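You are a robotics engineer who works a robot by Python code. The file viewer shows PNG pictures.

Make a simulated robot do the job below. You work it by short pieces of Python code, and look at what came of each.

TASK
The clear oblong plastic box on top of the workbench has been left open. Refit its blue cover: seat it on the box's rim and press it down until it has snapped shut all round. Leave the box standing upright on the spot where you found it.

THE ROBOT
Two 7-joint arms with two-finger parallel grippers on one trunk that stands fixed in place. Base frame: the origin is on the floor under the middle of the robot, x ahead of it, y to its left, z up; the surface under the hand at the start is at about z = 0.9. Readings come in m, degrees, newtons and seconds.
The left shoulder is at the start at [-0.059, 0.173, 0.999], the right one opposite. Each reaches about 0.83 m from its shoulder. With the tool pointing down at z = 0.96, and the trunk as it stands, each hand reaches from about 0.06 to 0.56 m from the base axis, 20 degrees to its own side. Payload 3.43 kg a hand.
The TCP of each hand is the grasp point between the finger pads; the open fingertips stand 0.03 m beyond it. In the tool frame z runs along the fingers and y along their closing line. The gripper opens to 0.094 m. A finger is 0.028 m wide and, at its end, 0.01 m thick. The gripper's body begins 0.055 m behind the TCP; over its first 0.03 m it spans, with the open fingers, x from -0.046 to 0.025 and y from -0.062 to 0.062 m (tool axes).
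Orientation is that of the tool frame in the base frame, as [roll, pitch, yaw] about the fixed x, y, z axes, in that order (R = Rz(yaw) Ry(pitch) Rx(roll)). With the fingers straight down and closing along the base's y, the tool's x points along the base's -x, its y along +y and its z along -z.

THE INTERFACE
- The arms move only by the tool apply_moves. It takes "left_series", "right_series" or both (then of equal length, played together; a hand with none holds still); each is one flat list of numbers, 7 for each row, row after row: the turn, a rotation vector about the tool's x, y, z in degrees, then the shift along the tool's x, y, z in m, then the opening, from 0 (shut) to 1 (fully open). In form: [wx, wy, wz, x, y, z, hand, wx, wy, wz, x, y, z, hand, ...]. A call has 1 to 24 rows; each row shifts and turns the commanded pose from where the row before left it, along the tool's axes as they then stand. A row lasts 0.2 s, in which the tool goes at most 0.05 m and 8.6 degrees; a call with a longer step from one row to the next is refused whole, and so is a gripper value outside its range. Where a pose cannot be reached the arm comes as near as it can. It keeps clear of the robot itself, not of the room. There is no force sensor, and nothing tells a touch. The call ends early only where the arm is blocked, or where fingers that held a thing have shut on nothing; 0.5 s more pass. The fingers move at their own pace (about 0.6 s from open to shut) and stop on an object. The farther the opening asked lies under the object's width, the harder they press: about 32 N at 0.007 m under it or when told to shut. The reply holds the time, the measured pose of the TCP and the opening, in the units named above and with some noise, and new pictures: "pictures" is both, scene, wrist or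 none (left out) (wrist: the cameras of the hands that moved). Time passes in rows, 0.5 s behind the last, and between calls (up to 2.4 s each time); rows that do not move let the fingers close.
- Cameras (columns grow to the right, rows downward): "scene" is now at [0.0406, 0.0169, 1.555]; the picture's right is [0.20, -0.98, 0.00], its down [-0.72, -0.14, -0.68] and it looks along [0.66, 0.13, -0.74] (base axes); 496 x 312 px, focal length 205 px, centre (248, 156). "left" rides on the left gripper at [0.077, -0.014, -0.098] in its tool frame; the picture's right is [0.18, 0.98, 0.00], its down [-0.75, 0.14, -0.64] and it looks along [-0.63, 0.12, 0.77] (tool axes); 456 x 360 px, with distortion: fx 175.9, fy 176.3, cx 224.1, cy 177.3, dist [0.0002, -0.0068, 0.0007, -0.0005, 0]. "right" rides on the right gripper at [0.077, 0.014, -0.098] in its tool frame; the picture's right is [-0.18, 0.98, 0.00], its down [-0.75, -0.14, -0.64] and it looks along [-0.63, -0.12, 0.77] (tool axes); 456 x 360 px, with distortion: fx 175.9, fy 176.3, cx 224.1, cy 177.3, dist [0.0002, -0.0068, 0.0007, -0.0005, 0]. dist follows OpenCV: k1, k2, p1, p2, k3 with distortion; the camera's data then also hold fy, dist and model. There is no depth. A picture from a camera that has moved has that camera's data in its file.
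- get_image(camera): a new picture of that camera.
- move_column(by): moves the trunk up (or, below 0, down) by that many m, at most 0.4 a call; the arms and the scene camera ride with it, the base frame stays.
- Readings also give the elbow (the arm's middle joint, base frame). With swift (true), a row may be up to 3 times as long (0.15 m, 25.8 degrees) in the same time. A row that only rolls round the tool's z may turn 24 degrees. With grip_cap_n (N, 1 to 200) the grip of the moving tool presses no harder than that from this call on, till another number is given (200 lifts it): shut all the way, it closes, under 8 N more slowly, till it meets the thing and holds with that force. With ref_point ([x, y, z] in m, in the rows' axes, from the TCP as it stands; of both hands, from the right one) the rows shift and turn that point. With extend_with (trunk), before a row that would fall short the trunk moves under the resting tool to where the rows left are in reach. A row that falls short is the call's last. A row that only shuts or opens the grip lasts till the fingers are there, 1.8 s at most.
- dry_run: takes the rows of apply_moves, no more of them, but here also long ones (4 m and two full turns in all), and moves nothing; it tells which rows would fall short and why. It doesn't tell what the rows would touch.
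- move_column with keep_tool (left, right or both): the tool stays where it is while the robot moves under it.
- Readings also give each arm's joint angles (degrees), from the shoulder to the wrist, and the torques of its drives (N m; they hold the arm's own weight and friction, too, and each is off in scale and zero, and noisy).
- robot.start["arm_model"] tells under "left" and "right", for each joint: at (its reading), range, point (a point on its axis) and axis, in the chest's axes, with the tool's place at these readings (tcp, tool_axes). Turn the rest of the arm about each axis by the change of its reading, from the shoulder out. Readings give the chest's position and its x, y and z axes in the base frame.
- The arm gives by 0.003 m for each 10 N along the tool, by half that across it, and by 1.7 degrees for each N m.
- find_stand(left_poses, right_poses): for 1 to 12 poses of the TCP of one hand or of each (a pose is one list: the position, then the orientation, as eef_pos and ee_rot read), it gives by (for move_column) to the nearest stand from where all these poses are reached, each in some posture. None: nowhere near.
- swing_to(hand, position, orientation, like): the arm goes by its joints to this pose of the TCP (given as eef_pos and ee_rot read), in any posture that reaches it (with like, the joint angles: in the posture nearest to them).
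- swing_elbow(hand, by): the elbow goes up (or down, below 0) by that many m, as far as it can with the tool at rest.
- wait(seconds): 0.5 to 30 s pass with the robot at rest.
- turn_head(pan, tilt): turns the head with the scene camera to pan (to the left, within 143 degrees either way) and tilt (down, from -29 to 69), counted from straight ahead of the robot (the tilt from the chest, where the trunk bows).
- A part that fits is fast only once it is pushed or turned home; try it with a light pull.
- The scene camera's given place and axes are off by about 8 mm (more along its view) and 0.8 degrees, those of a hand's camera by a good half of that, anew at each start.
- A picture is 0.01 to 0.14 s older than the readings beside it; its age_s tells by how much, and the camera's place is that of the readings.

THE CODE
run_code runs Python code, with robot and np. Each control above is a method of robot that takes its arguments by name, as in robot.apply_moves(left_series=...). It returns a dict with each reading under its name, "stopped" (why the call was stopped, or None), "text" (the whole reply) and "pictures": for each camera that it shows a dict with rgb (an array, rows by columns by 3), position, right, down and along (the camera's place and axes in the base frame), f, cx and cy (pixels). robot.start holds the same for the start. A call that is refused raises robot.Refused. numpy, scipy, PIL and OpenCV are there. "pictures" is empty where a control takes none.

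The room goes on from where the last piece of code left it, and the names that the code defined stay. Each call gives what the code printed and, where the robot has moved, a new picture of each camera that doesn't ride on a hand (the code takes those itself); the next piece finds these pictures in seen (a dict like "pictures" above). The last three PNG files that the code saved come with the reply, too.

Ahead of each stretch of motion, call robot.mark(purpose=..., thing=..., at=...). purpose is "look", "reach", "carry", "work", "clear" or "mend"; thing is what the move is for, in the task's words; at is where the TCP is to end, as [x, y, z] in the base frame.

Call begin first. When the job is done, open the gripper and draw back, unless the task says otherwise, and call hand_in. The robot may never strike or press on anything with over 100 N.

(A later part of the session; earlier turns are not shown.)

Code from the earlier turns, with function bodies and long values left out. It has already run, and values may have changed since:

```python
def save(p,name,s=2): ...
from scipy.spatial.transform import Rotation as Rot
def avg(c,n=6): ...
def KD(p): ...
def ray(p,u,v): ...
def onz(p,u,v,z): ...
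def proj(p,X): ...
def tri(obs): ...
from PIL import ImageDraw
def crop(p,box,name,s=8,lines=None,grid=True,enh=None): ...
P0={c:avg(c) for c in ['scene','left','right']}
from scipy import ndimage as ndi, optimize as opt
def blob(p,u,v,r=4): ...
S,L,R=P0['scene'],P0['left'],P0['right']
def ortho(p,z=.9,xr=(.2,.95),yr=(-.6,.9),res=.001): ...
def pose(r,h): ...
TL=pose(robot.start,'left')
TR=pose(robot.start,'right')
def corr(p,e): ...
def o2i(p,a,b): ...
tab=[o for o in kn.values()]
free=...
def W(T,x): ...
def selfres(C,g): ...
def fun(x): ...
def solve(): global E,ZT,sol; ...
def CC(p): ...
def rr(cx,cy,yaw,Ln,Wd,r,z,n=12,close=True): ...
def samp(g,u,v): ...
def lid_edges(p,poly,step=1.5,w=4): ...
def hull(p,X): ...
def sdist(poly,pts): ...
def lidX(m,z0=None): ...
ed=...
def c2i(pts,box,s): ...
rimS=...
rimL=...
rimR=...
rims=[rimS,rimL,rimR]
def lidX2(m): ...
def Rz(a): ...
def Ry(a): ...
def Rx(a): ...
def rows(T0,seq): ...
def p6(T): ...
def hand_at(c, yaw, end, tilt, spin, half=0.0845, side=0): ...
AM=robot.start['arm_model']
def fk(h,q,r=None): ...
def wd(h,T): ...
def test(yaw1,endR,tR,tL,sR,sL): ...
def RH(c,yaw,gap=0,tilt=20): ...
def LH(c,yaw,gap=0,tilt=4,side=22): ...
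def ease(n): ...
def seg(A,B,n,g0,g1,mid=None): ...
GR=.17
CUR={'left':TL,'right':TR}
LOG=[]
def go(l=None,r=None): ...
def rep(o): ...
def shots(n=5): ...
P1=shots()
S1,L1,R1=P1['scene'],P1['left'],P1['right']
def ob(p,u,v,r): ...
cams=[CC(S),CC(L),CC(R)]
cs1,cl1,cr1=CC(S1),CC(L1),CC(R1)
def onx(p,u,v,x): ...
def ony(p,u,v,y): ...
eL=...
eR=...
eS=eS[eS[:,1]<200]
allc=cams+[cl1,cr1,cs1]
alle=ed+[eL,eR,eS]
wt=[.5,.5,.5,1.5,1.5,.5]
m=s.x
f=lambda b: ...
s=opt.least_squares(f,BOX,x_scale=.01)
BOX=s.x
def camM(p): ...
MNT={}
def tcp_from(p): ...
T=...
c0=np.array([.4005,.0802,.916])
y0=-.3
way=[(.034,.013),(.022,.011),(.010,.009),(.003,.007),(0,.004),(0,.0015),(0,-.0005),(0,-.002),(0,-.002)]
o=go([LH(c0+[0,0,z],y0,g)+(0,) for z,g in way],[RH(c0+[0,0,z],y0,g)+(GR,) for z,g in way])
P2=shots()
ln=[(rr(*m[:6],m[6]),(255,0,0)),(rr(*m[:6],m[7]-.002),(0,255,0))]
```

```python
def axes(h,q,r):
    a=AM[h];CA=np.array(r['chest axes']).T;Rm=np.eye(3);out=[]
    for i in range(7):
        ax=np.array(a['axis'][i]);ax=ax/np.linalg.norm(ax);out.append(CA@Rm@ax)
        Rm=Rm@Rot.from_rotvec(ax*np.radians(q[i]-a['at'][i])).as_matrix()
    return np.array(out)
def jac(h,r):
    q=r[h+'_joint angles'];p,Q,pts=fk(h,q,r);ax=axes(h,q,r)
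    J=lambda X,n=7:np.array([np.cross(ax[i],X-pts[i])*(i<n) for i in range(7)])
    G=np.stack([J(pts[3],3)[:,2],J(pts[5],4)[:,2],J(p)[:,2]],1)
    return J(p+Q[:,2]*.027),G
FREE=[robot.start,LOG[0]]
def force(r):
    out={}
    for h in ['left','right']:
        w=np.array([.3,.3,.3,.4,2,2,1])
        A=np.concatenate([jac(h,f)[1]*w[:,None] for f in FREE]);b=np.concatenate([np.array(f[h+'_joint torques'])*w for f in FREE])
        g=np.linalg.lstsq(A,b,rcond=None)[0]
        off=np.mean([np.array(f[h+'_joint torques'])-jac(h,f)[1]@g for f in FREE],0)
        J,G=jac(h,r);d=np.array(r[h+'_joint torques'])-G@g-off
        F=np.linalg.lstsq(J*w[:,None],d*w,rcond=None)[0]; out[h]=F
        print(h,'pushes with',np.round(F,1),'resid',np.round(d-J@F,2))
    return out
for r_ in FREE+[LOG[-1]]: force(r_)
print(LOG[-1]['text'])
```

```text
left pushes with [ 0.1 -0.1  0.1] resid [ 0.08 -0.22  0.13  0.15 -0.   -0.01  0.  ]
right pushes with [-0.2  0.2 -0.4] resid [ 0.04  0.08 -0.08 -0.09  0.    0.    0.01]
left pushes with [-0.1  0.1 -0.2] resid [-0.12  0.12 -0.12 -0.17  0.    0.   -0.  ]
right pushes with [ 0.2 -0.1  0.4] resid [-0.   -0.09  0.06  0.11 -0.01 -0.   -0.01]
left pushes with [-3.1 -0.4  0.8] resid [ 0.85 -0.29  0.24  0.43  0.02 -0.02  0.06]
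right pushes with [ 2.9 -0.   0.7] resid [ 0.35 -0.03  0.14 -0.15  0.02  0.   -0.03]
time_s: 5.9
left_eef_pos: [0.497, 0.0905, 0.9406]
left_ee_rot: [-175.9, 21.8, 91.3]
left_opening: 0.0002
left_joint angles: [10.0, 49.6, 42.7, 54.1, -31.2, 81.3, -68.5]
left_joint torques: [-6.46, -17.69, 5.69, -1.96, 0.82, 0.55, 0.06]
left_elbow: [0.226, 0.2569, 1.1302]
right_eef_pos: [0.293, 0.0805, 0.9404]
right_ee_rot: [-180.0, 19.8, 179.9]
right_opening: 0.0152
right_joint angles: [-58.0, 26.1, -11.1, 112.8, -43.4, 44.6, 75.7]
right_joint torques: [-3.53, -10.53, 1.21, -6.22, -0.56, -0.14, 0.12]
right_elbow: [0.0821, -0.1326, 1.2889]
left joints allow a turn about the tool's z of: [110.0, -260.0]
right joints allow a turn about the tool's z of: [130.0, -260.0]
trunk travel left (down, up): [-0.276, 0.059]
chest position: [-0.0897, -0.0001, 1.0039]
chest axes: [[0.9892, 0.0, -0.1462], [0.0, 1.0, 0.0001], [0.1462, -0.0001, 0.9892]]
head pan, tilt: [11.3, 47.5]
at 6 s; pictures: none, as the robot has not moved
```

```python
GAP=-.004
way=[(0,-.003),(0,GAP),(.001,GAP),(.005,GAP),(.011,GAP),(.016,GAP)]
robot.mark(purpose='carry',thing='blue cover',at=[float(v) for v in RH([BOX[0],BOX[1],.952],93.8,GAP,28)[0]])
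o=go([LH(c0+[0,0,z],y0,g)+(0,) for z,g in way],[RH(c0+[0,0,z],y0,g)+(GR,) for z,g in way])
force(o)
P3=shots()
def lidlines(c,yaw):
    dz=c[2]-.916
    return [(rr(c[0],c[1],np.radians(yaw),*m[3:6],m[6]+dz),(255,0,0)),(rr(c[0],c[1],np.radians(yaw),*m[3:6],m[7]-.002+dz),(0,255,0))]
ln=lidlines(c0+[0,0,.016],y0)
crop(CC(P3['left']),(0,0,456,260),'a.png',3,lines=ln)
crop(CC(P3['right']),(100,80,456,260),'b.png',4,lines=ln)
crop(CC(P3['scene']),(190,140,300,240),'c.png',8,lines=ln)
```

```text
stopped None t 7.6 chest [-0.0896, -0.0, 1.0039]
left [0.4976 0.0911 0.9545] err mm [ 4.   1.3 -1.8] deg [ 0.06 -0.66  0.45] open 0.0002 
   q [9.6, 48.4, 42.9, 53.5, -30.7, 82.3, -68.0] tq [-7.0, -17.51, 5.59, -1.19, 1.21, 1.86, 0.01]
right [0.2931 0.0798 0.9538] err mm [-3.8 -0.9 -1.9] deg [-0.19  0.5   0.33] open 0.0152 
   q [-57.8, 24.9, -10.2, 111.1, -41.6, 47.4, 73.4] tq [-2.66, -10.58, -0.12, -7.97, -1.42, -0.52, 0.18]
left pushes with [-8.9  0.4  1.8] resid [ 0.43 -0.06  0.06  0.1   0.02 -0.01  0.01]
right pushes with [8.4 0.1 0.4] resid [-0.01  0.27  0.03 -0.25  0.01  0.01  0.03]
at 8 s; pictures: scene, a.png, b.png, c.png
```

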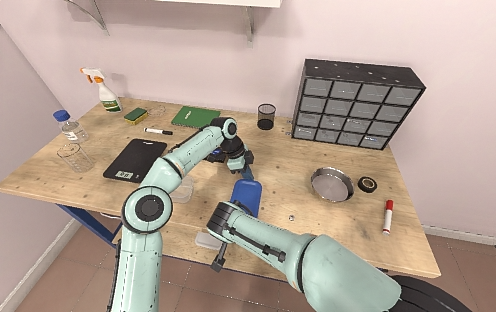

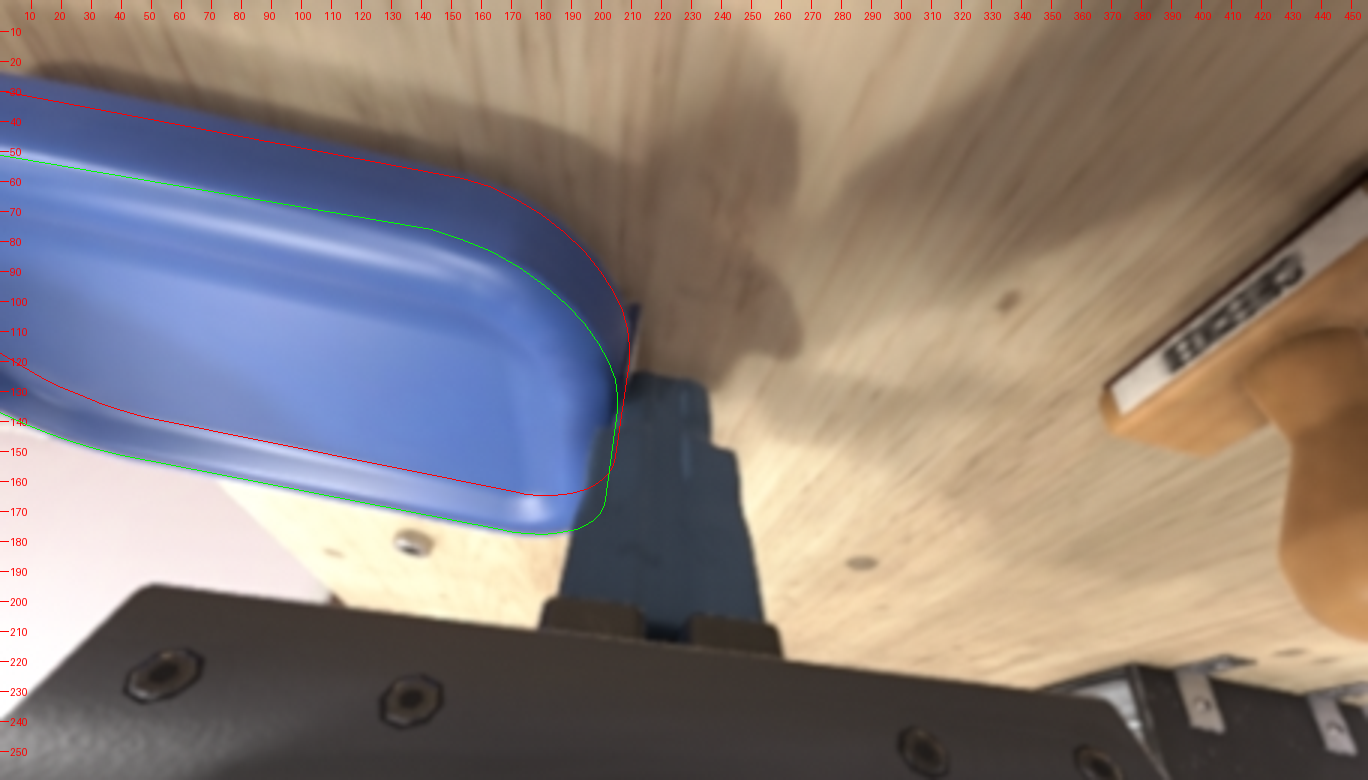

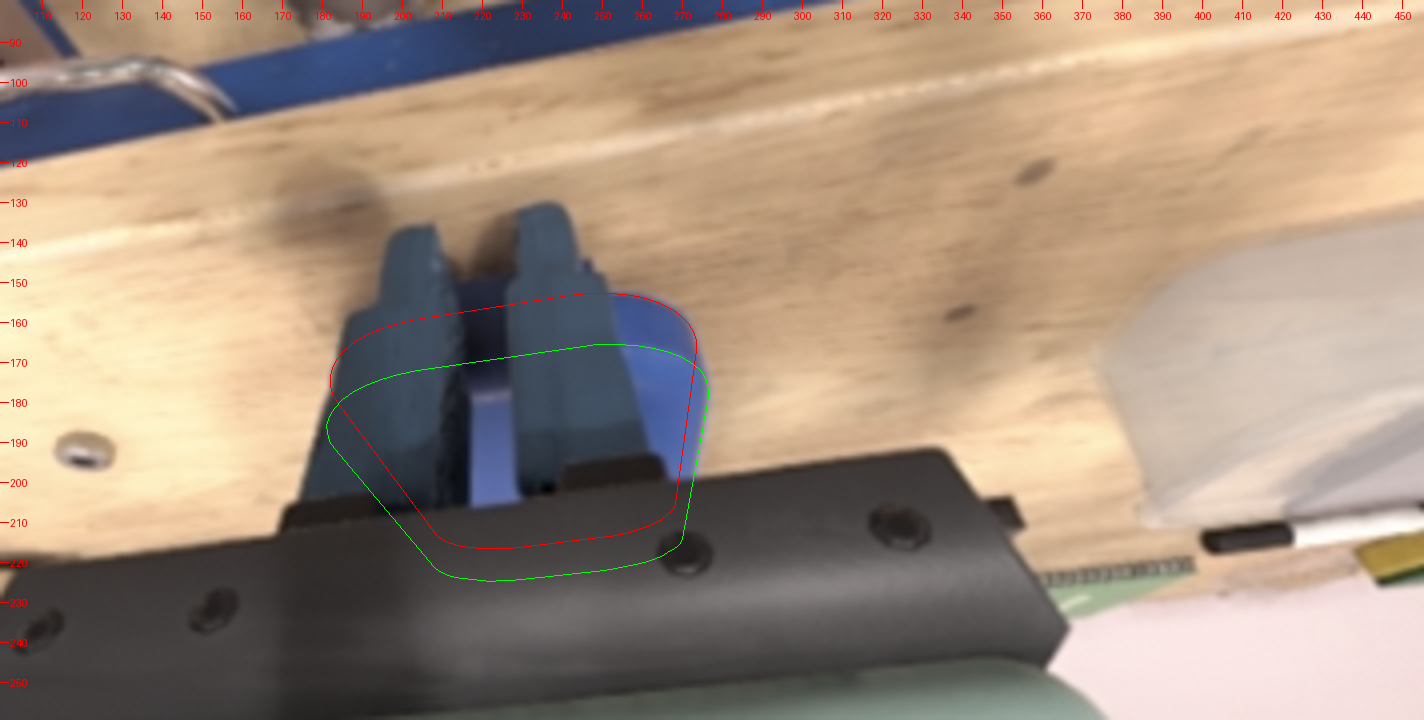

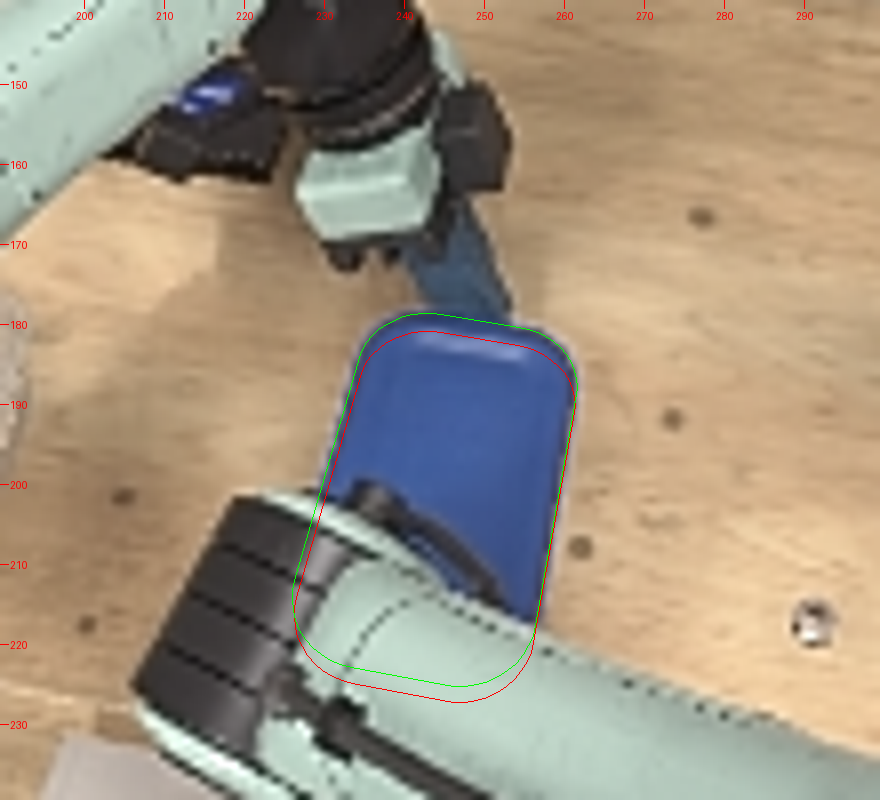

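```python
GAP=-.0048
cb=np.array([BOX[0],BOX[1],.992]); yb=float(np.degrees(BOX[2]))
ca=c0+[0,0,.016]
l=[];r=[]
for i in range(1,25):
    t=i/24; s=.15*t+.85*(.5-.5*np.cos(np.pi*t)); sz=.5-.5*np.cos(np.pi*min(1,t/.4))
    c=ca+(cb-ca)*[s,s,sz]; y=y0+(yb-y0)*s
    l.append(LH(c,y,GAP)+(0,)); r.append(RH(c,y,GAP,20+8*s)+(GR,))
d=robot.dry_run(left_series=rows(CUR['left'],l),right_series=rows(CUR['right'],r))['text'];print(d,wd('right',r[-1]),max(wd('left',T) for T in l))
if d.startswith('every row'):
    o=go(l,r); force(o)
    P4=shots(8)
    ln=lidlines(cb,yb)+[(rr(*BOX),(255,255,0))]
    crop(CC(P4['left']),(0,0,456,260),'a.png',3,lines=ln)
    crop(CC(P4['right']),(100,60,400,240),'b.png',5,lines=ln)
    crop(CC(P4['scene']),(100,130,240,240),'c.png',8,lines=ln)
```

```text
every row is in reach 0.601 0.584
stopped None t 13.1 chest [-0.0896, -0.0, 1.0039]
left [0.3828 0.4392 1.0163] err mm [-1.2  3.9  0. ] deg [ 0.77 -0.08  0.27] open 0.0002 
   q [49.9, 6.9, 26.0, 87.0, -6.0, 51.5, -23.8] tq [-6.4, -13.28, 6.2, -3.48, 1.56, 0.43, 0.06]
right [0.4079 0.234  1.0131] err mm [ 0.6 -4.3  0.8] deg [-0.81  0.13 -0.23] open 0.0152 
   q [-32.4, 56.9, 24.2, 44.2, -20.0, 72.6, -47.5] tq [-11.46, -15.42, 5.64, -4.57, 1.61, -1.4, 0.16]
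left pushes with [ 0.5 -8.1  0.9] resid [ 0.07 -0.19  0.14  0.2  -0.01 -0.01  0.06]
right pushes with [-0.5  9.6 -0.8] resid [ 0.01  0.43 -0.36 -0.57  0.03  0.02  0.01]
at 13 s; pictures: scene, a.png, b.png, c.png
```

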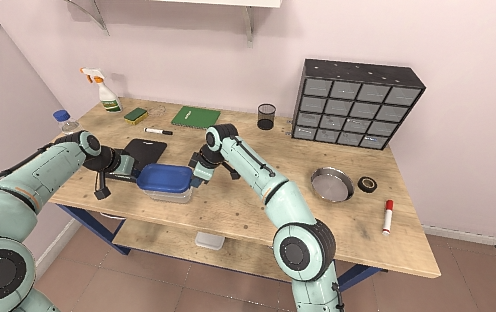

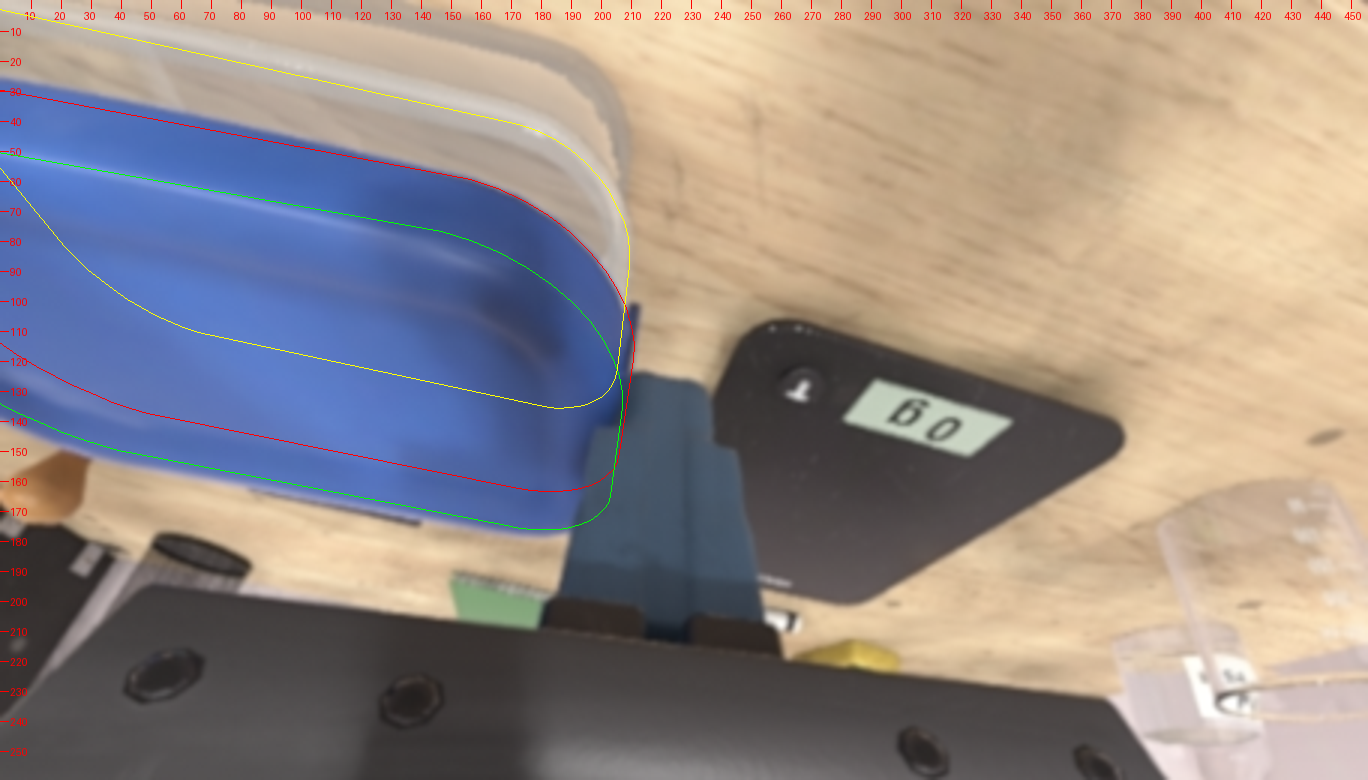

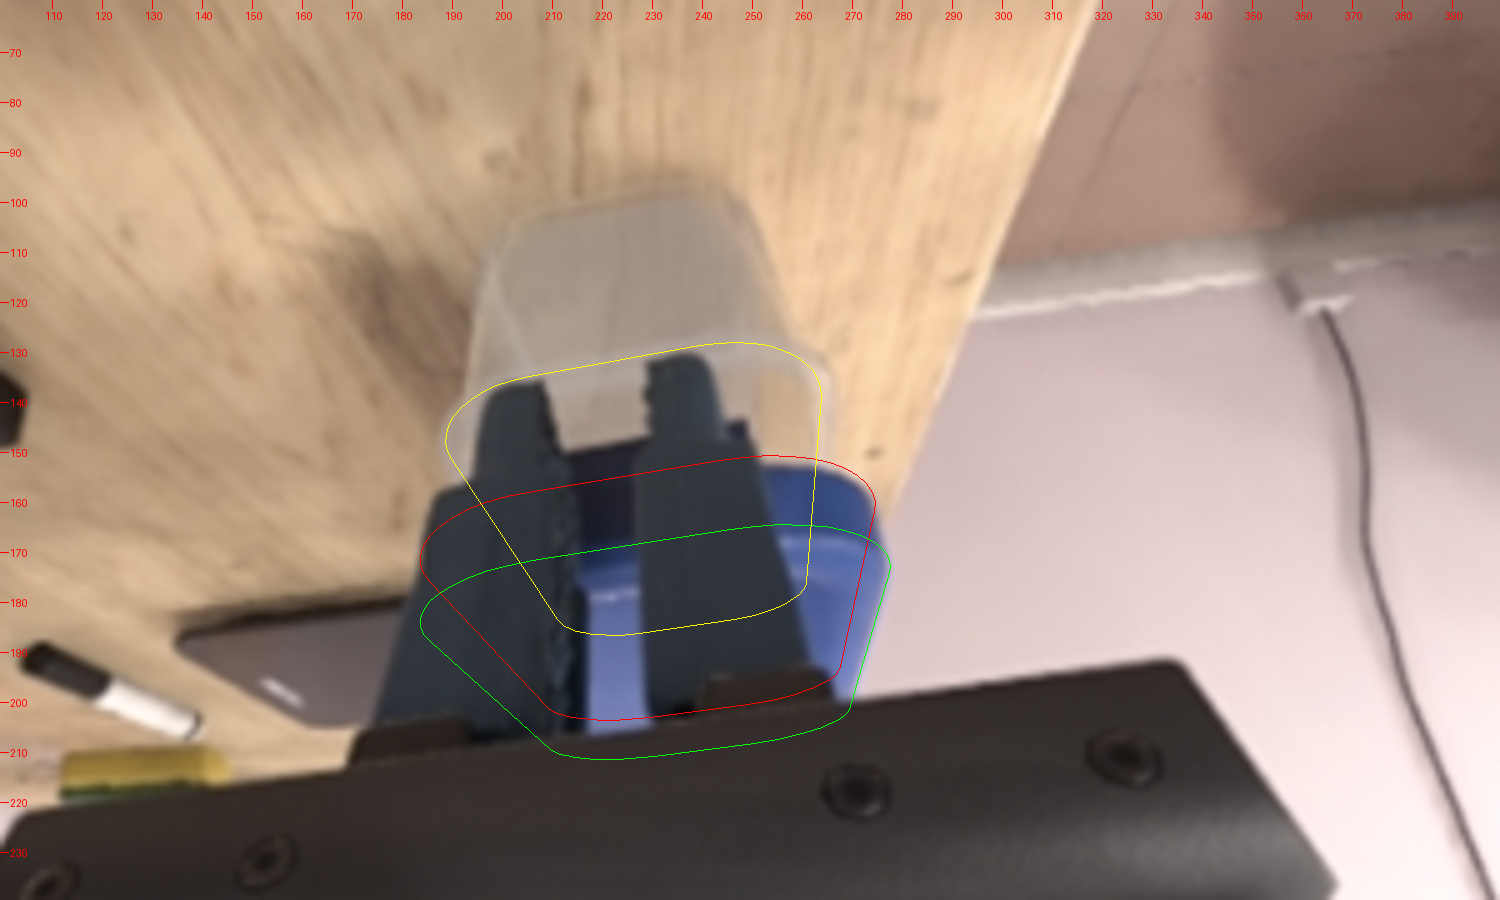

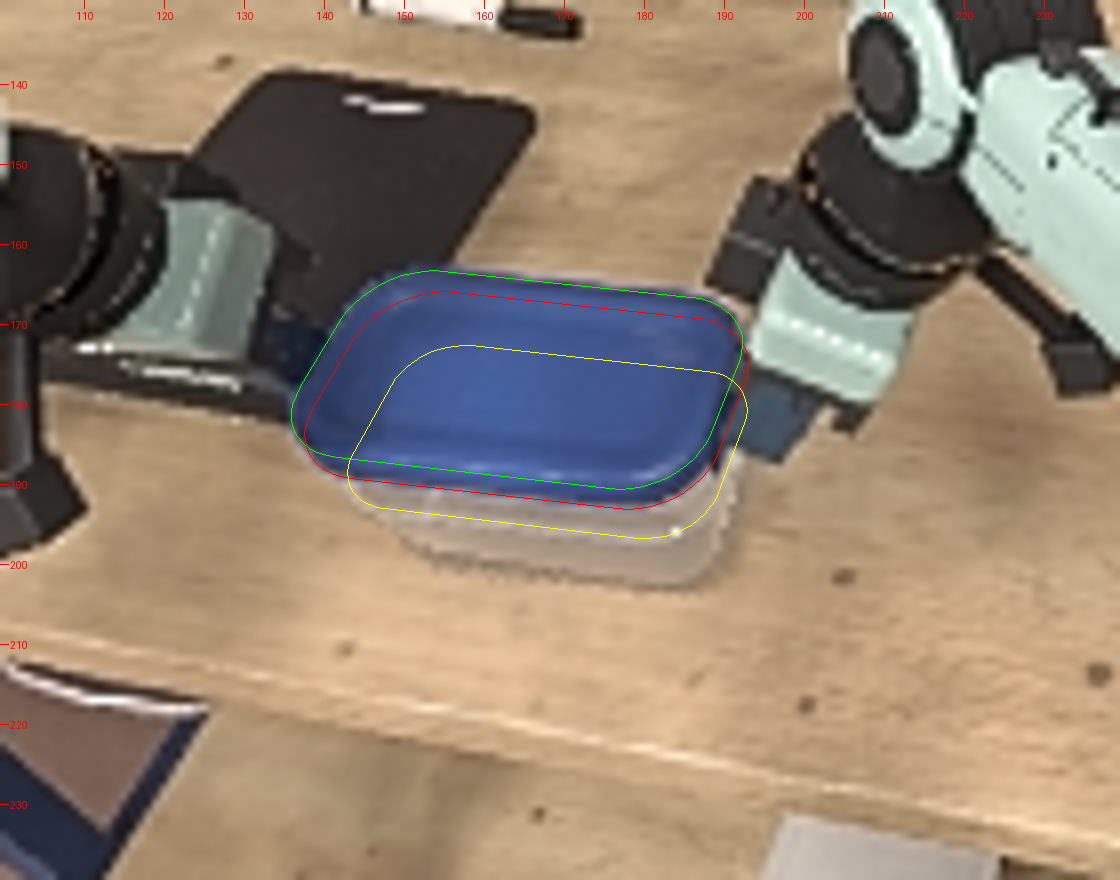

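```python
def crop2(p,box,name,s,mode='sat',lines=None):
    q=dict(p);a=p['rgb'].astype(float)
    g=a[...,2]/(a[...,0]+1)
    g=np.clip((g-.6)/(1.0-.6),0,1)*255
    q['rgb']=np.repeat(g[...,None],3,2).astype(np.uint8); return crop(q,box,name,s,lines=lines)
crop(P4['left'],(0,0,240,130),'a.png',6,enh=(40,99.5))
crop(P4['right'],(175,90,290,210),'b.png',9,enh=(25,99))
crop2(P4['left'],(0,0,240,130),'c.png',6)
```

```text
at 13 s; pictures: a.png, b.png, c.png
```

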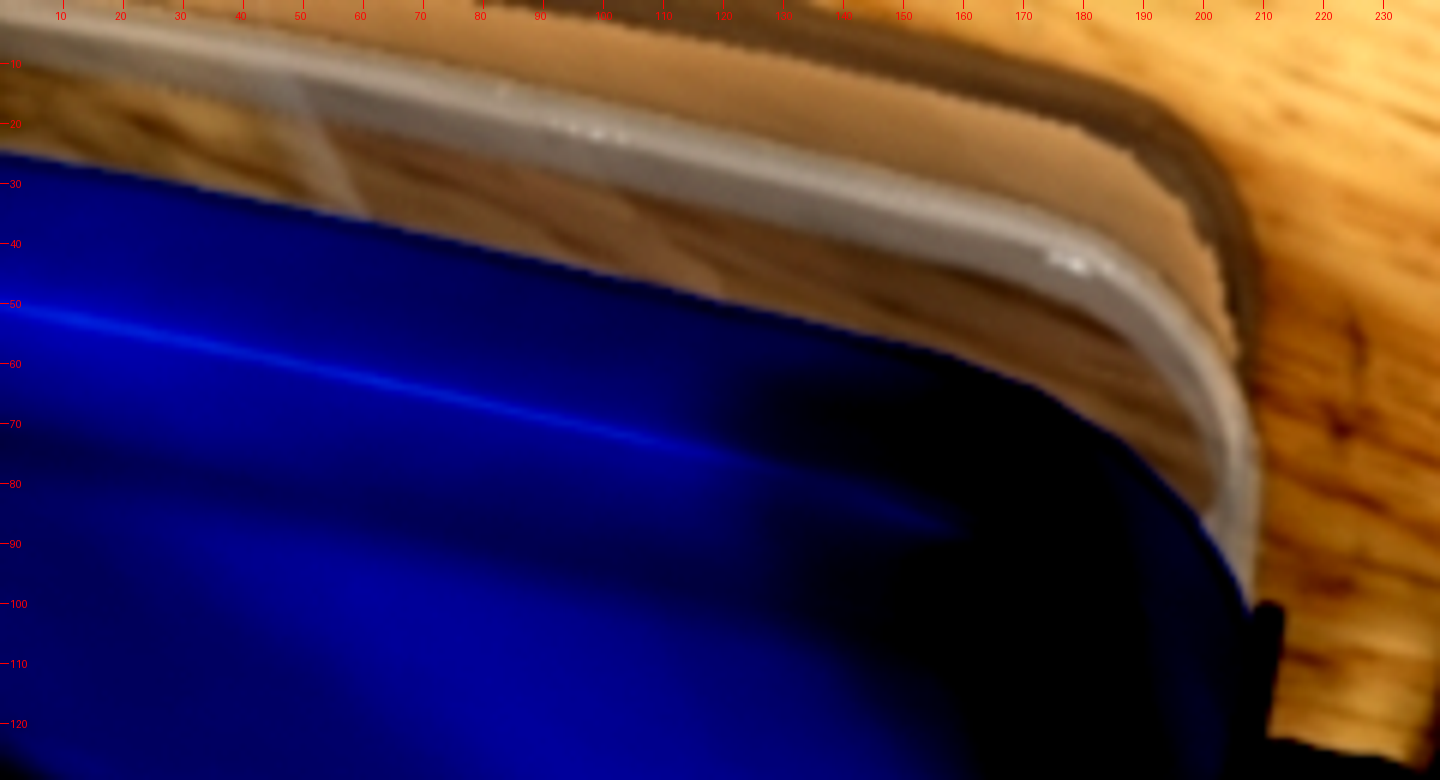

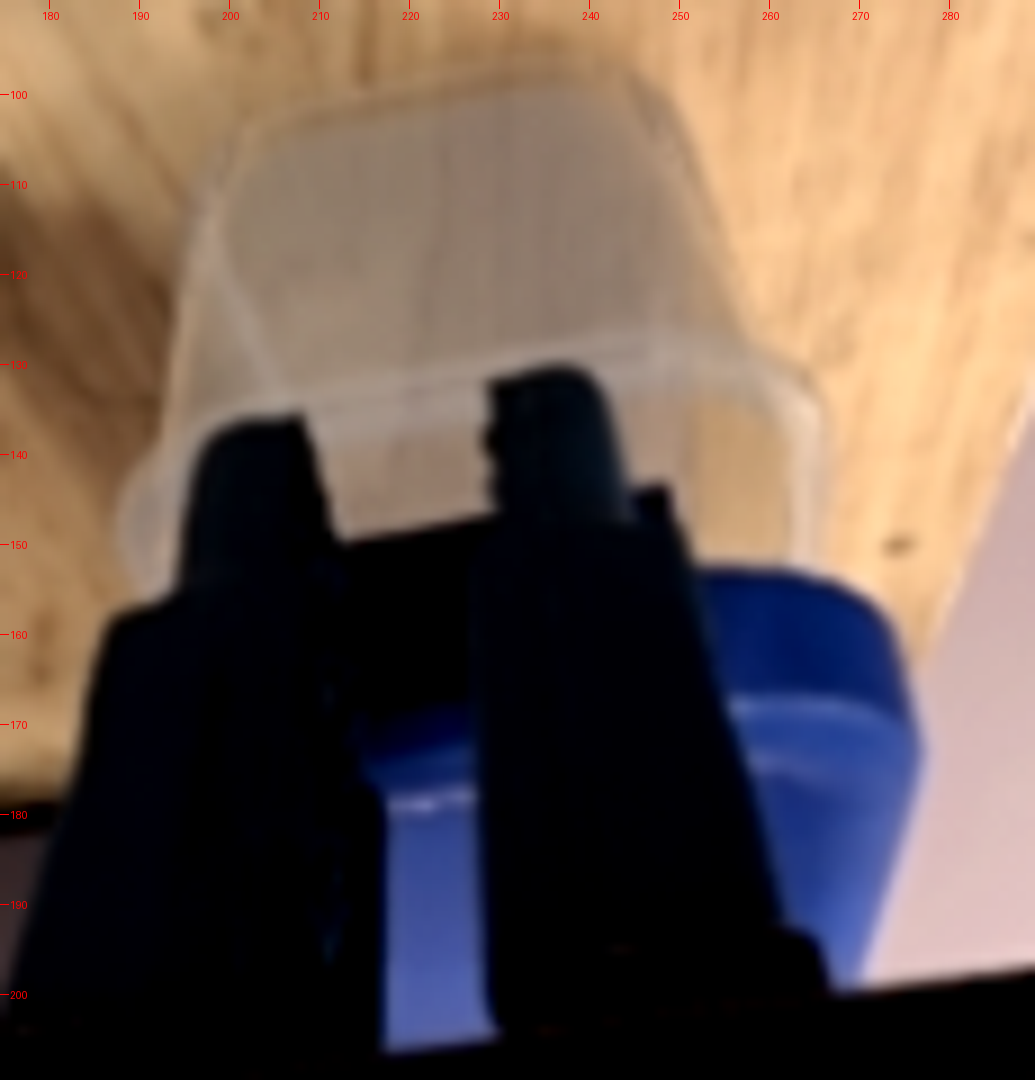

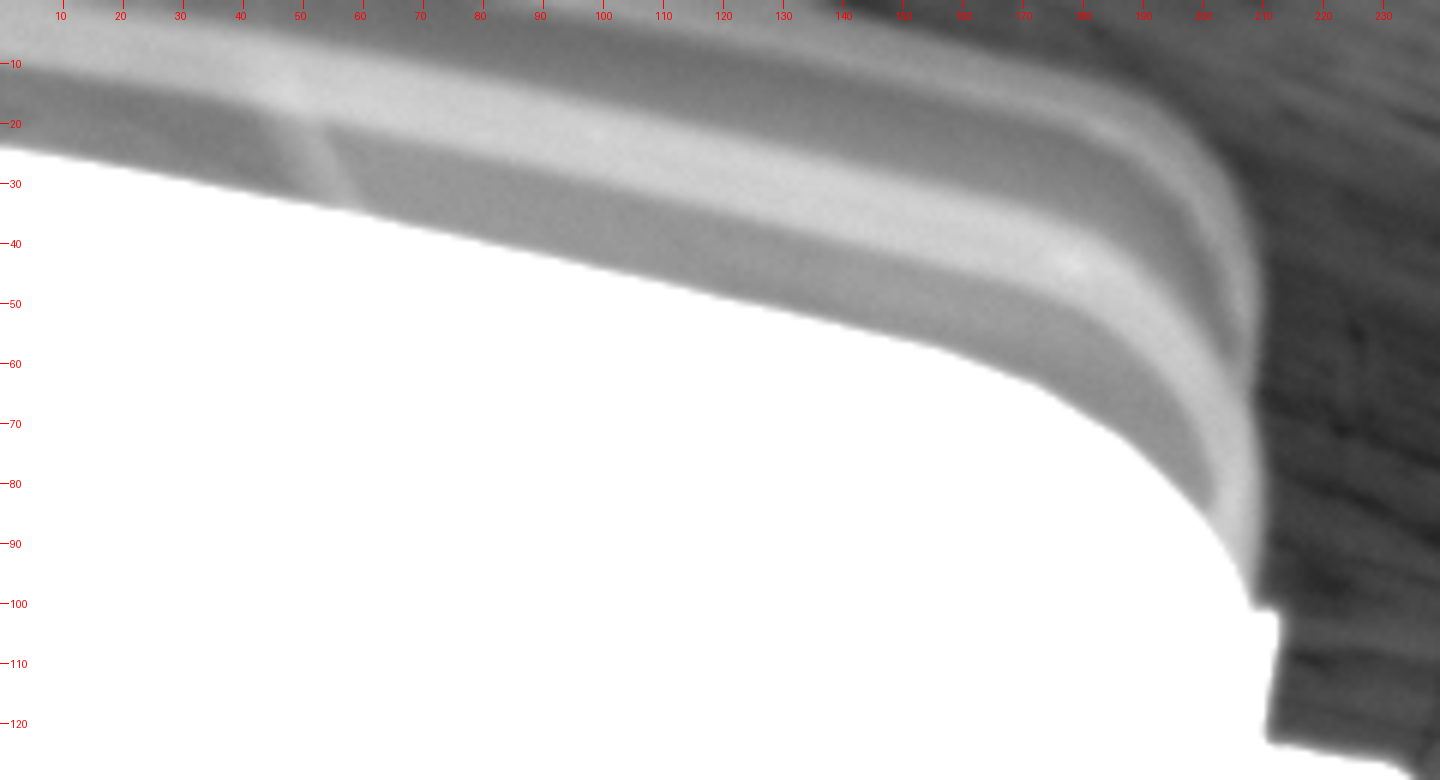

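```python
rimL4=c2i([(200,58),(400,98),(600,141),(800,184),(950,217),(1060,254),(1130,305),(1190,370),(1228,440),(1239,490)],(0,0),6)
rimR4=c2i([(340,408),(420,394),(660,358),(720,362),(775,388),(806,435),(808,500),(806,550),(137,530),(150,490),(180,455)],(175,90),9)
def blue_edges(p,poly,step=3,w=6,keep=None):
    a=p['rgb'].astype(float); g=a[...,0]-a[...,2]
    out=[]; c=poly.mean(0); H,Wd=g.shape
    sg=np.r_[0,np.cumsum(np.linalg.norm(np.diff(poly,axis=0),axis=1))]
    f=lambda s:np.array([np.interp(s,sg,poly[:,0]),np.interp(s,sg,poly[:,1])])
    for s in np.arange(.6,sg[-1]-.6,step):
        q=f(s)
        if not(3<q[0]<Wd-4 and 3<q[1]<H-4) or (keep and not keep(*q)): continue
        t=f(s+.5)-f(s-.5); t/=np.linalg.norm(t); n=np.array([t[1],-t[0]])
        if n@(q-c)<0:n=-n
        ts=np.arange(-w,w+.01,.1); pr=samp(g,q[0]+ts*n[0],q[1]+ts*n[1]); rd=samp(a[...,0],q[0]+ts*n[0],q[1]+ts*n[1])
        if pr[0]>-15 or pr[-1]<3: continue
        if rd[-1]-rd[0]>60: pr=rd
        i=np.argmax(ndi.gaussian_filter1d(np.gradient(pr),5))
        th=(pr[max(0,i-22):i+1].min()+pr[i:i+23].max())/2
        j=np.where((pr[:-1]<th)&(pr[1:]>=th))[0]
        if len(j): out.append(q+(ts[j[np.argmin(abs(j-i))]]+.05)*n)
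    return np.array(out)
def lidW(ps,sh):
    Ln,Wd,r,h,fl,tp=sh
    X=[rr(0,0,0,Ln,Wd,r,0)]
    for a in np.radians([0,30,60,90]):
        d=tp+fl*(1-np.cos(a)); X.append(rr(0,0,0,Ln-2*d,Wd-2*d,r-d,h-fl+fl*np.sin(a)))
    return np.concatenate(X)@(Rz(ps[3])@Ry(ps[4])@Rx(ps[5])).T+ps[:3]
sh=np.array([.169,.096,.0304,.016,.004,0]); pA=np.array([.4005,.0801,.9107,-.3,0,0]); pB=np.array([cb[0],cb[1],cb[2]-.0053,yb,0,0])
kL=lambda u,v:(v<97 and u<206) or (v>125 and u<185 and not 78<u<145 and u>32)
kR=lambda u,v:u>255 and v<196
V={'S':cams[0],'L':cams[1],'R':cams[2],'L1':cl1,'R1':cr1,'L2':CC(P2['left']),'R2':CC(P2['right']),'L4':CC(P4['left']),'R4':CC(P4['right'])}
s4=CC(P4['scene'])
obsA=[('S',np.r_[ed[0],eS],1),('L',ed[1],1),('R',ed[2],1),('L1',eL,.5),('R1',eR,.5),('L2',blue_edges(V['L2'],hull(V['L2'],lidW(pA,sh)),8,keep=kL),.8),('R2',blue_edges(V['R2'],hull(V['R2'],lidW(pA,sh)),3,4,keep=kR),.6)]
obsB=[('S',blue_edges(s4,hull(s4,lidW(pB,sh)),2,2.5),.7),('L4',blue_edges(V['L4'],hull(V['L4'],lidW(pB,sh)),6,8,keep=kL),.6),('R4',blue_edges(V['R4'],hull(V['R4'],lidW(pB,sh)),3,4,keep=kR),.4)]
obsX=[('S',rimS,.6),('L',rimL,.6),('R',rimR,.6),('L4',rimL4,.5),('R4',rimR4,.5)]
print([len(o_[1]) for o_ in obsA+obsB])
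names=list(V)
def fun2(x):
    sh,pA,pB,b=x[:6],x[6:12],x[12:18],x[18:25]; D=x[25:].reshape(-1,6)
    C={n:corr(V[n],d) for n,d in zip(names,D)}
    res=[(D/np.array([.001]*3+[.003]*3)).ravel(),pA[4:]/.3,[(sh[4]-.004)/.002,sh[5]/.001]]
    XA,XB=lidW(pA,sh),lidW(pB,sh)
    res+=[sdist(hull(C[n],XA),e)/s for n,e,s in obsA]+[sdist(hull(C[n],XB),e)/s for n,e,s in obsB]+[sdist(proj(C[n],rr(*b)),e)/s for n,e,s in obsX]
    return np.concatenate(res)
x0=np.r_[sh,pA,pB,BOX,np.zeros(6*len(V))]
s=opt.least_squares(fun2,x0,x_scale='jac',loss='soft_l1',max_nfev=30)
sd=np.sqrt(np.diag(np.linalg.inv(s.jac.T@s.jac)))
for a,b in [(0,6),(6,12),(12,18),(18,25)]: print(np.round(s.x[a:b],4),np.round(sd[a:b],4))
print(np.degrees(s.x[20]),np.std(s.fun)); print(np.round(s.x[25:].reshape(-1,6)*1000,1))
SHP,PB,BOX2=s.x[:6],s.x[12:18],s.x[18:25]; DS=s.x[25:31]
```

```text
[78, 44, 94, 15, 11, 39, 19, 59, 52, 20]
[0.1718 0.0971 0.0348 0.0167 0.0039 0.    ] [0.0014 0.0006 0.0011 0.001  0.0015 0.0003]
[ 0.3999  0.0801  0.911  -0.2544 -0.096   0.0743] [0.0007 0.0006 0.0009 0.236  0.1956 0.2854]
[ 0.402   0.345   0.9862 92.8812  0.6356 -2.7336] [0.0008 0.0009 0.001  0.3053 0.3116 0.6548]
[0.4    0.3429 1.6421 0.1575 0.0848 0.0259 0.957 ] [0.0008 0.0008 0.0053 0.0009 0.0006 0.0009 0.0011]
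94.08549069742517 0.6075292459302211
[[ 0.1  0.1 -0.1  0.6  1.   1. ]
 [-0.3  0.1  0.5 -0.1 -0.8 -0.4]
 [-0.1 -0.1  0.4  0.9 -0.1  0. ]
 [-1.1  0.1 -1.2 -0.1 -0.7 -0.6]
 [-0.1  0.2 -0.4 -0.4  0.3 -0. ]
 [ 0.8  0.3  2.1 -1.   0.2 -0.4]
 [ 0.6 -0.2 -0.3  0.1  1.1  0. ]
 [ 0.5  0.9 -0.2  0.7  9.7 -2.5]
 [-0.1 -1.1  0.2  2.  -3.8 -0.2]]
at 13 s; pictures: none, as the robot has not moved
```

```python
def over(p,box,name,s,sets,lines=None):
    im=crop(p,box,name,s,lines=lines); d=ImageDraw.Draw(im)
    for e,col in sets:
        for q in (e-box[:2]+.5)*s: d.ellipse([q[0]-1.5,q[1]-1.5,q[0]+1.5,q[1]+1.5],fill=col)
    im.save(name)
l3=CC(P3['left']); e3=blue_edges(l3,hull(V['L4'],lidW(pB,sh)),6,8,keep=kL)
over(V['L4'],(0,0,250,200),'a.png',6,[(obsA[5][1],(255,0,0)),(e3,(255,255,0)),(obsB[1][1],(0,255,0))])
over(V['R4'],(175,110,290,210),'b.png',9,[(obsA[6][1],(255,0,0)),(obsB[2][1],(0,255,0)),(rimR4,(255,0,255))])
over(s4,(125,155,205,210),'c.png',14,[(obsB[0][1],(0,255,0)),(rimS,(255,0,255))])
for P_,o_ in [(P2,LOG[1]),(P3,LOG[2]),(P4,LOG[3])]:
    for h in CUR:
        a=tcp_from(P_[h]);b=pose(o_,h);print(h,np.round((a[0]-b[0])*1000,1),np.round(np.degrees(Rot.from_matrix(a[1]@b[1].T).as_rotvec()),2))
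```

```text
left [-1.  -2.5 -2. ] [-0.01  0.   -0.25]
right [ 1.7  0.3 -1. ] [-0.07  0.16  0.07]
left [-1.1 -0.2  0.6] [ 0.03 -0.04 -0.07]
right [1.1 2.1 1. ] [-0.08  0.19 -0.03]
left [-1.1 -1.2  0.9] [ 0.02 -0.08 -0.16]
right [ 0.2  1.2 -0.5] [-0.15 -0.09  0.14]
at 13 s; pictures: a.png, b.png, c.png
```

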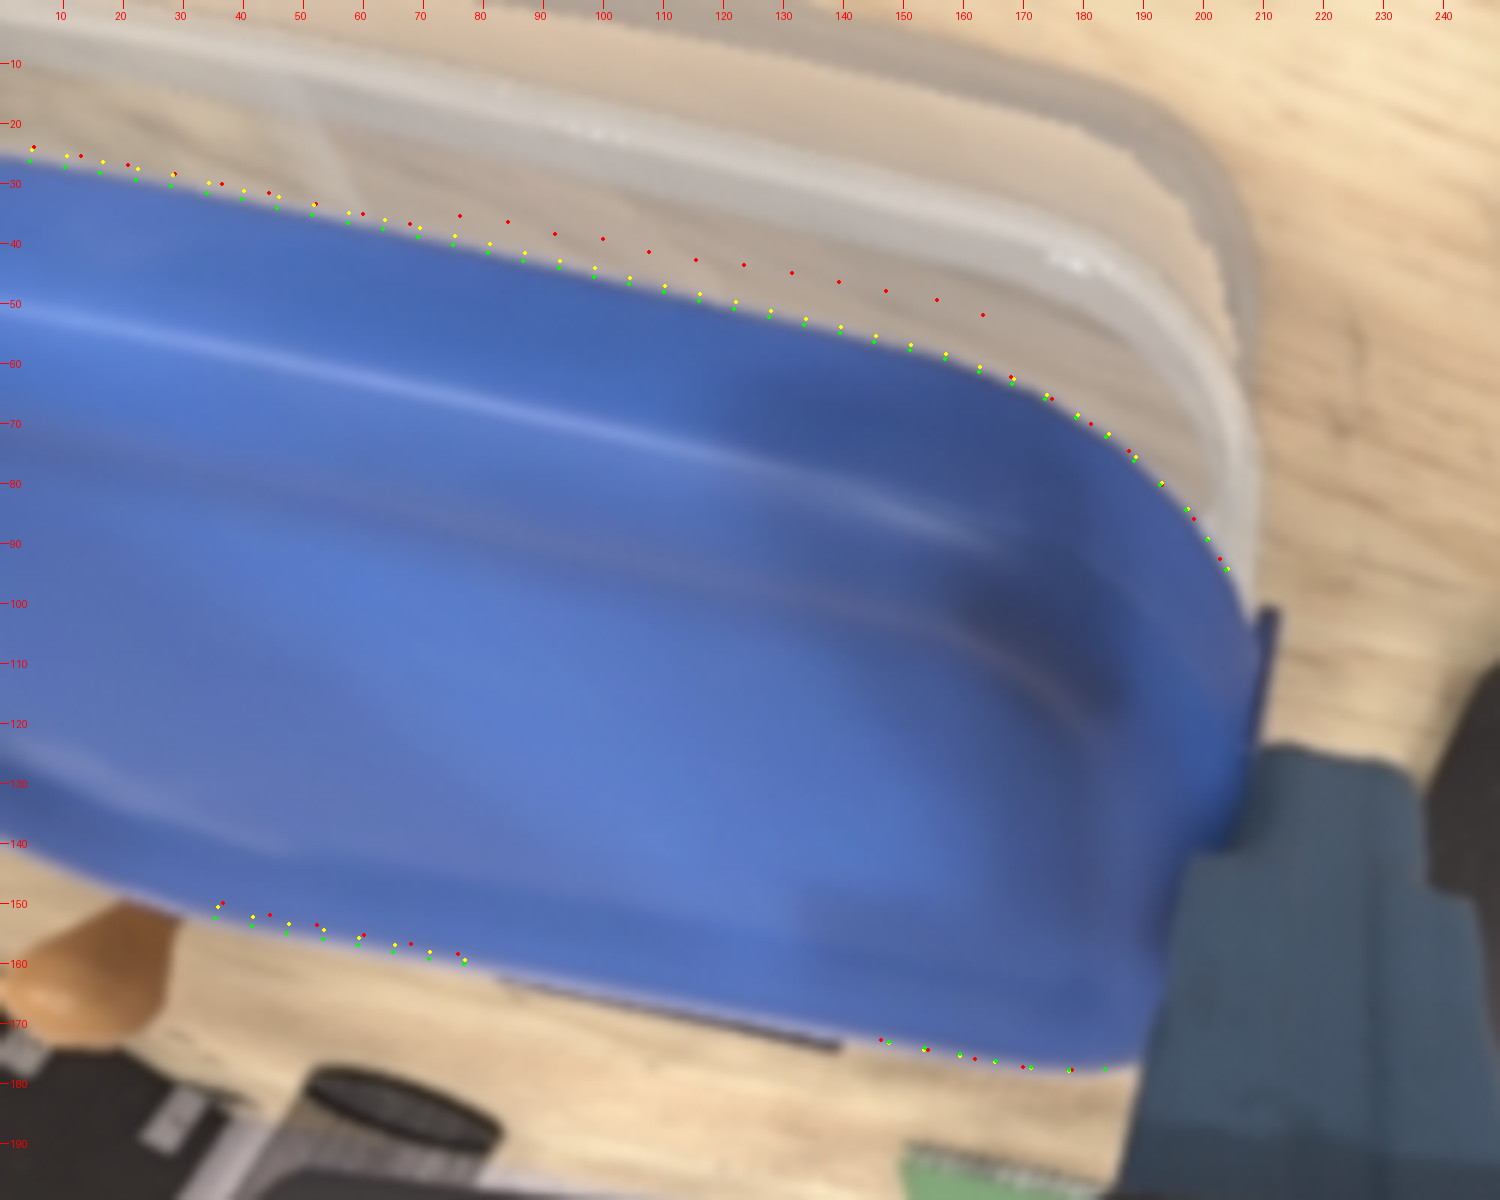

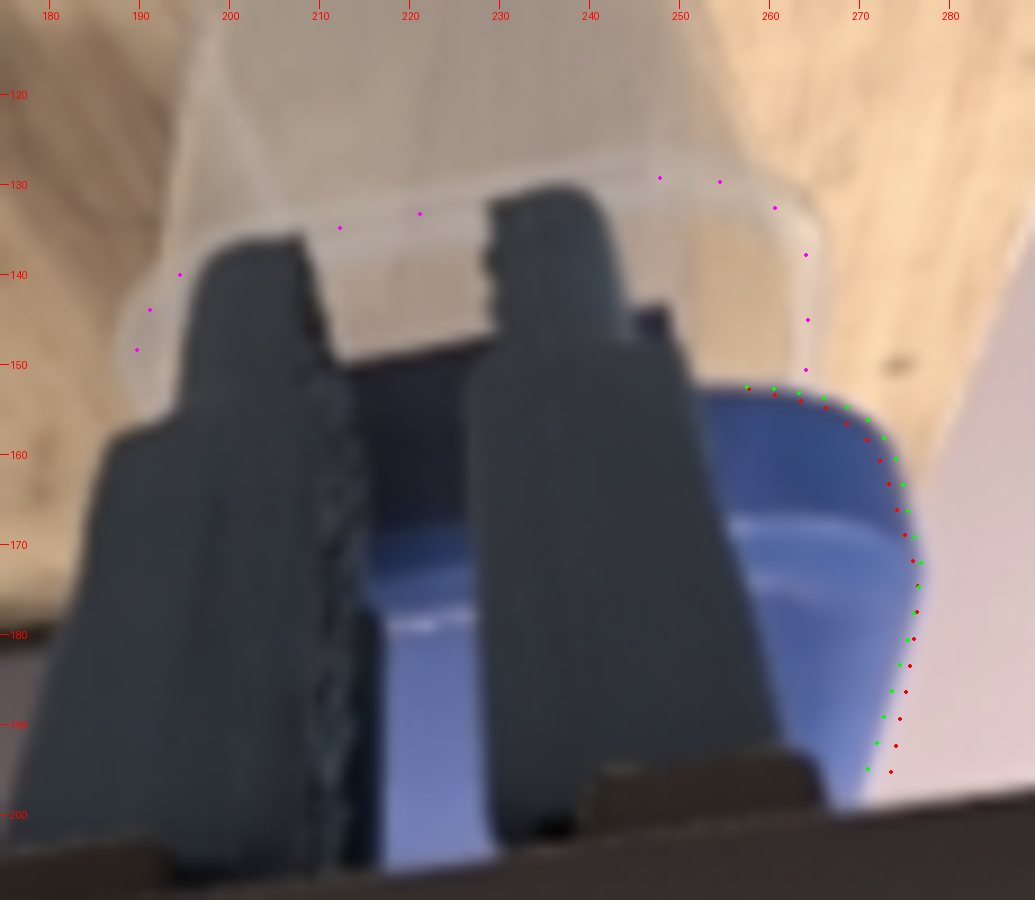

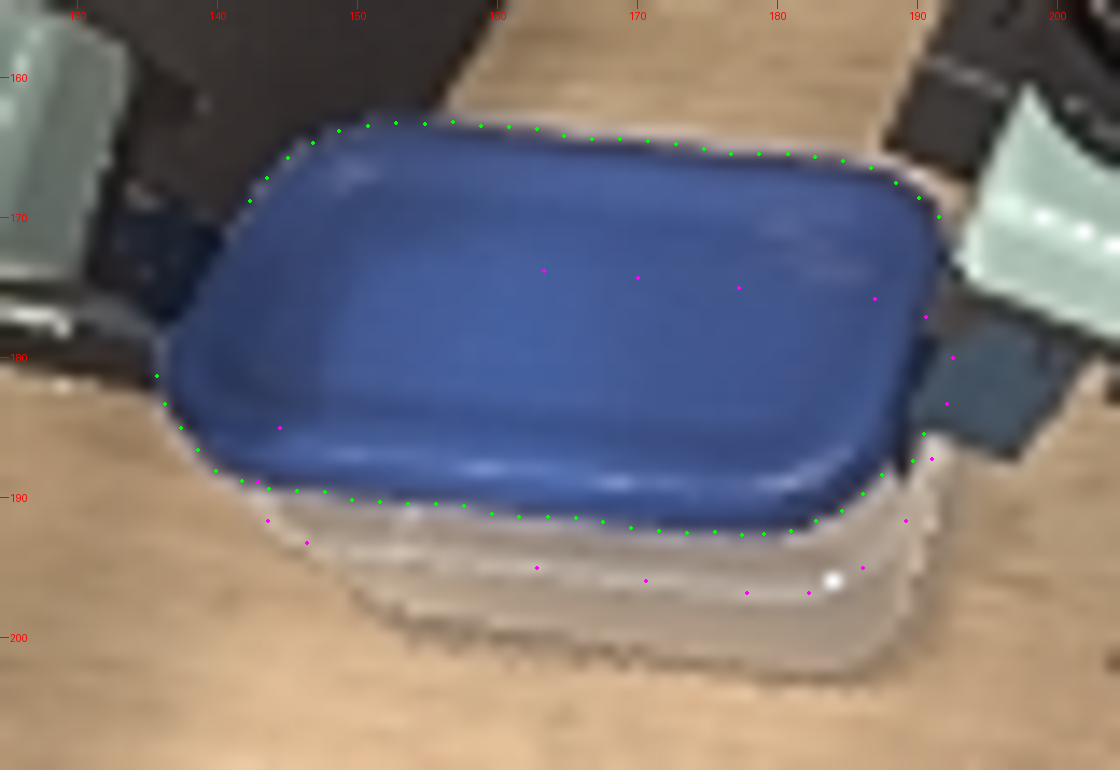

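```python
e=obsA[5][1]; obsA[5]=('L2',e[~((e[:,0]>72)&(e[:,0]<165)&(e[:,1]<60))],.8)
f3=lambda x:np.r_[fun2(x),x[17]/.15]
s=opt.least_squares(f3,x0,x_scale='jac',loss='soft_l1',f_scale=2,max_nfev=30)
sd=np.sqrt(np.diag(np.linalg.inv(s.jac.T@s.jac)))
for a,b in [(0,6),(6,12),(12,18),(18,25)]: print(np.round(s.x[a:b],4),np.round(sd[a:b],4))
print(np.degrees(s.x[20]),np.std(s.fun)); print(np.round(s.x[25:].reshape(-1,6)*1000,1))
SHP,PB,BOX2=s.x[:6],s.x[12:18],s.x[18:25]; DS=s.x[25:31]; DD=s.x[25:].reshape(-1,6)
l4,r4=corr(V['L4'],DD[7]),corr(V['R4'],DD[8])
def lidln(ps): 
    X=lidW(ps,SHP).reshape(5,-1,3); return [(X[0],(255,0,0)),(X[3],(0,255,0))]
def flaps(ps):
    return [(np.array([[e*.0856,y,z] for y,z in [(-.024,-.009),(.024,-.009),(.024,.013),(-.024,.013),(-.024,-.009)]])@(Rz(ps[3])@Ry(ps[4])@Rx(ps[5])).T+ps[:3],(0,255,255)) for e in(1,-1)]
ln=lidln(PB)+flaps(PB)+[(rr(*BOX2),(255,255,0))]
crop(l4,(0,0,250,200),'a.png',6,lines=ln); crop(r4,(175,110,290,210),'b.png',9,lines=ln); crop(corr(s4,DS),(125,155,205,210),'c.png',14,lines=ln)
```

```text
[ 0.1718  0.0975  0.0354  0.0201  0.007  -0.0001] [0.0013 0.0005 0.001  0.0009 0.0014 0.0003]
[ 0.4002  0.0794  0.909  -0.7084 -0.069   0.4142] [0.0006 0.0005 0.0008 0.2263 0.1836 0.3298]
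[ 0.4018  0.3444  0.9849 92.5533  0.7814 -0.1589] [0.0007 0.0008 0.0009 0.2597 0.2623 0.1735]
[0.3995 0.3421 1.6387 0.1572 0.0845 0.0257 0.9578] [0.0007 0.0007 0.0045 0.0008 0.0006 0.0008 0.0009]
93.8929341852038 0.5145511399440261
[[ 0.1  0.1 -0.1  0.1  1.9  0.9]
 [-0.5 -0.1  0.9  0.  -1.4  0.4]
 [-0.8  0.2 -0.1  1.2 -0.6  0.4]
 [-0.7  0.4 -1.5 -1.  -0.9 -0.3]
 [-0.3 -0.3 -0.3  0.7 -0.7  0.2]
 [ 0.6  0.3 -1.3 -0.8  0.4 -2.6]
 [ 0.3 -0.8 -0.3  0.9  0.7 -0.2]
 [-0.1  0.5  1.1  3.2  5.8 -2.1]
 [ 0.1 -0.9 -0.4  1.4 -1.6 -0.3]]
at 13 s; pictures: a.png, b.png, c.png
```

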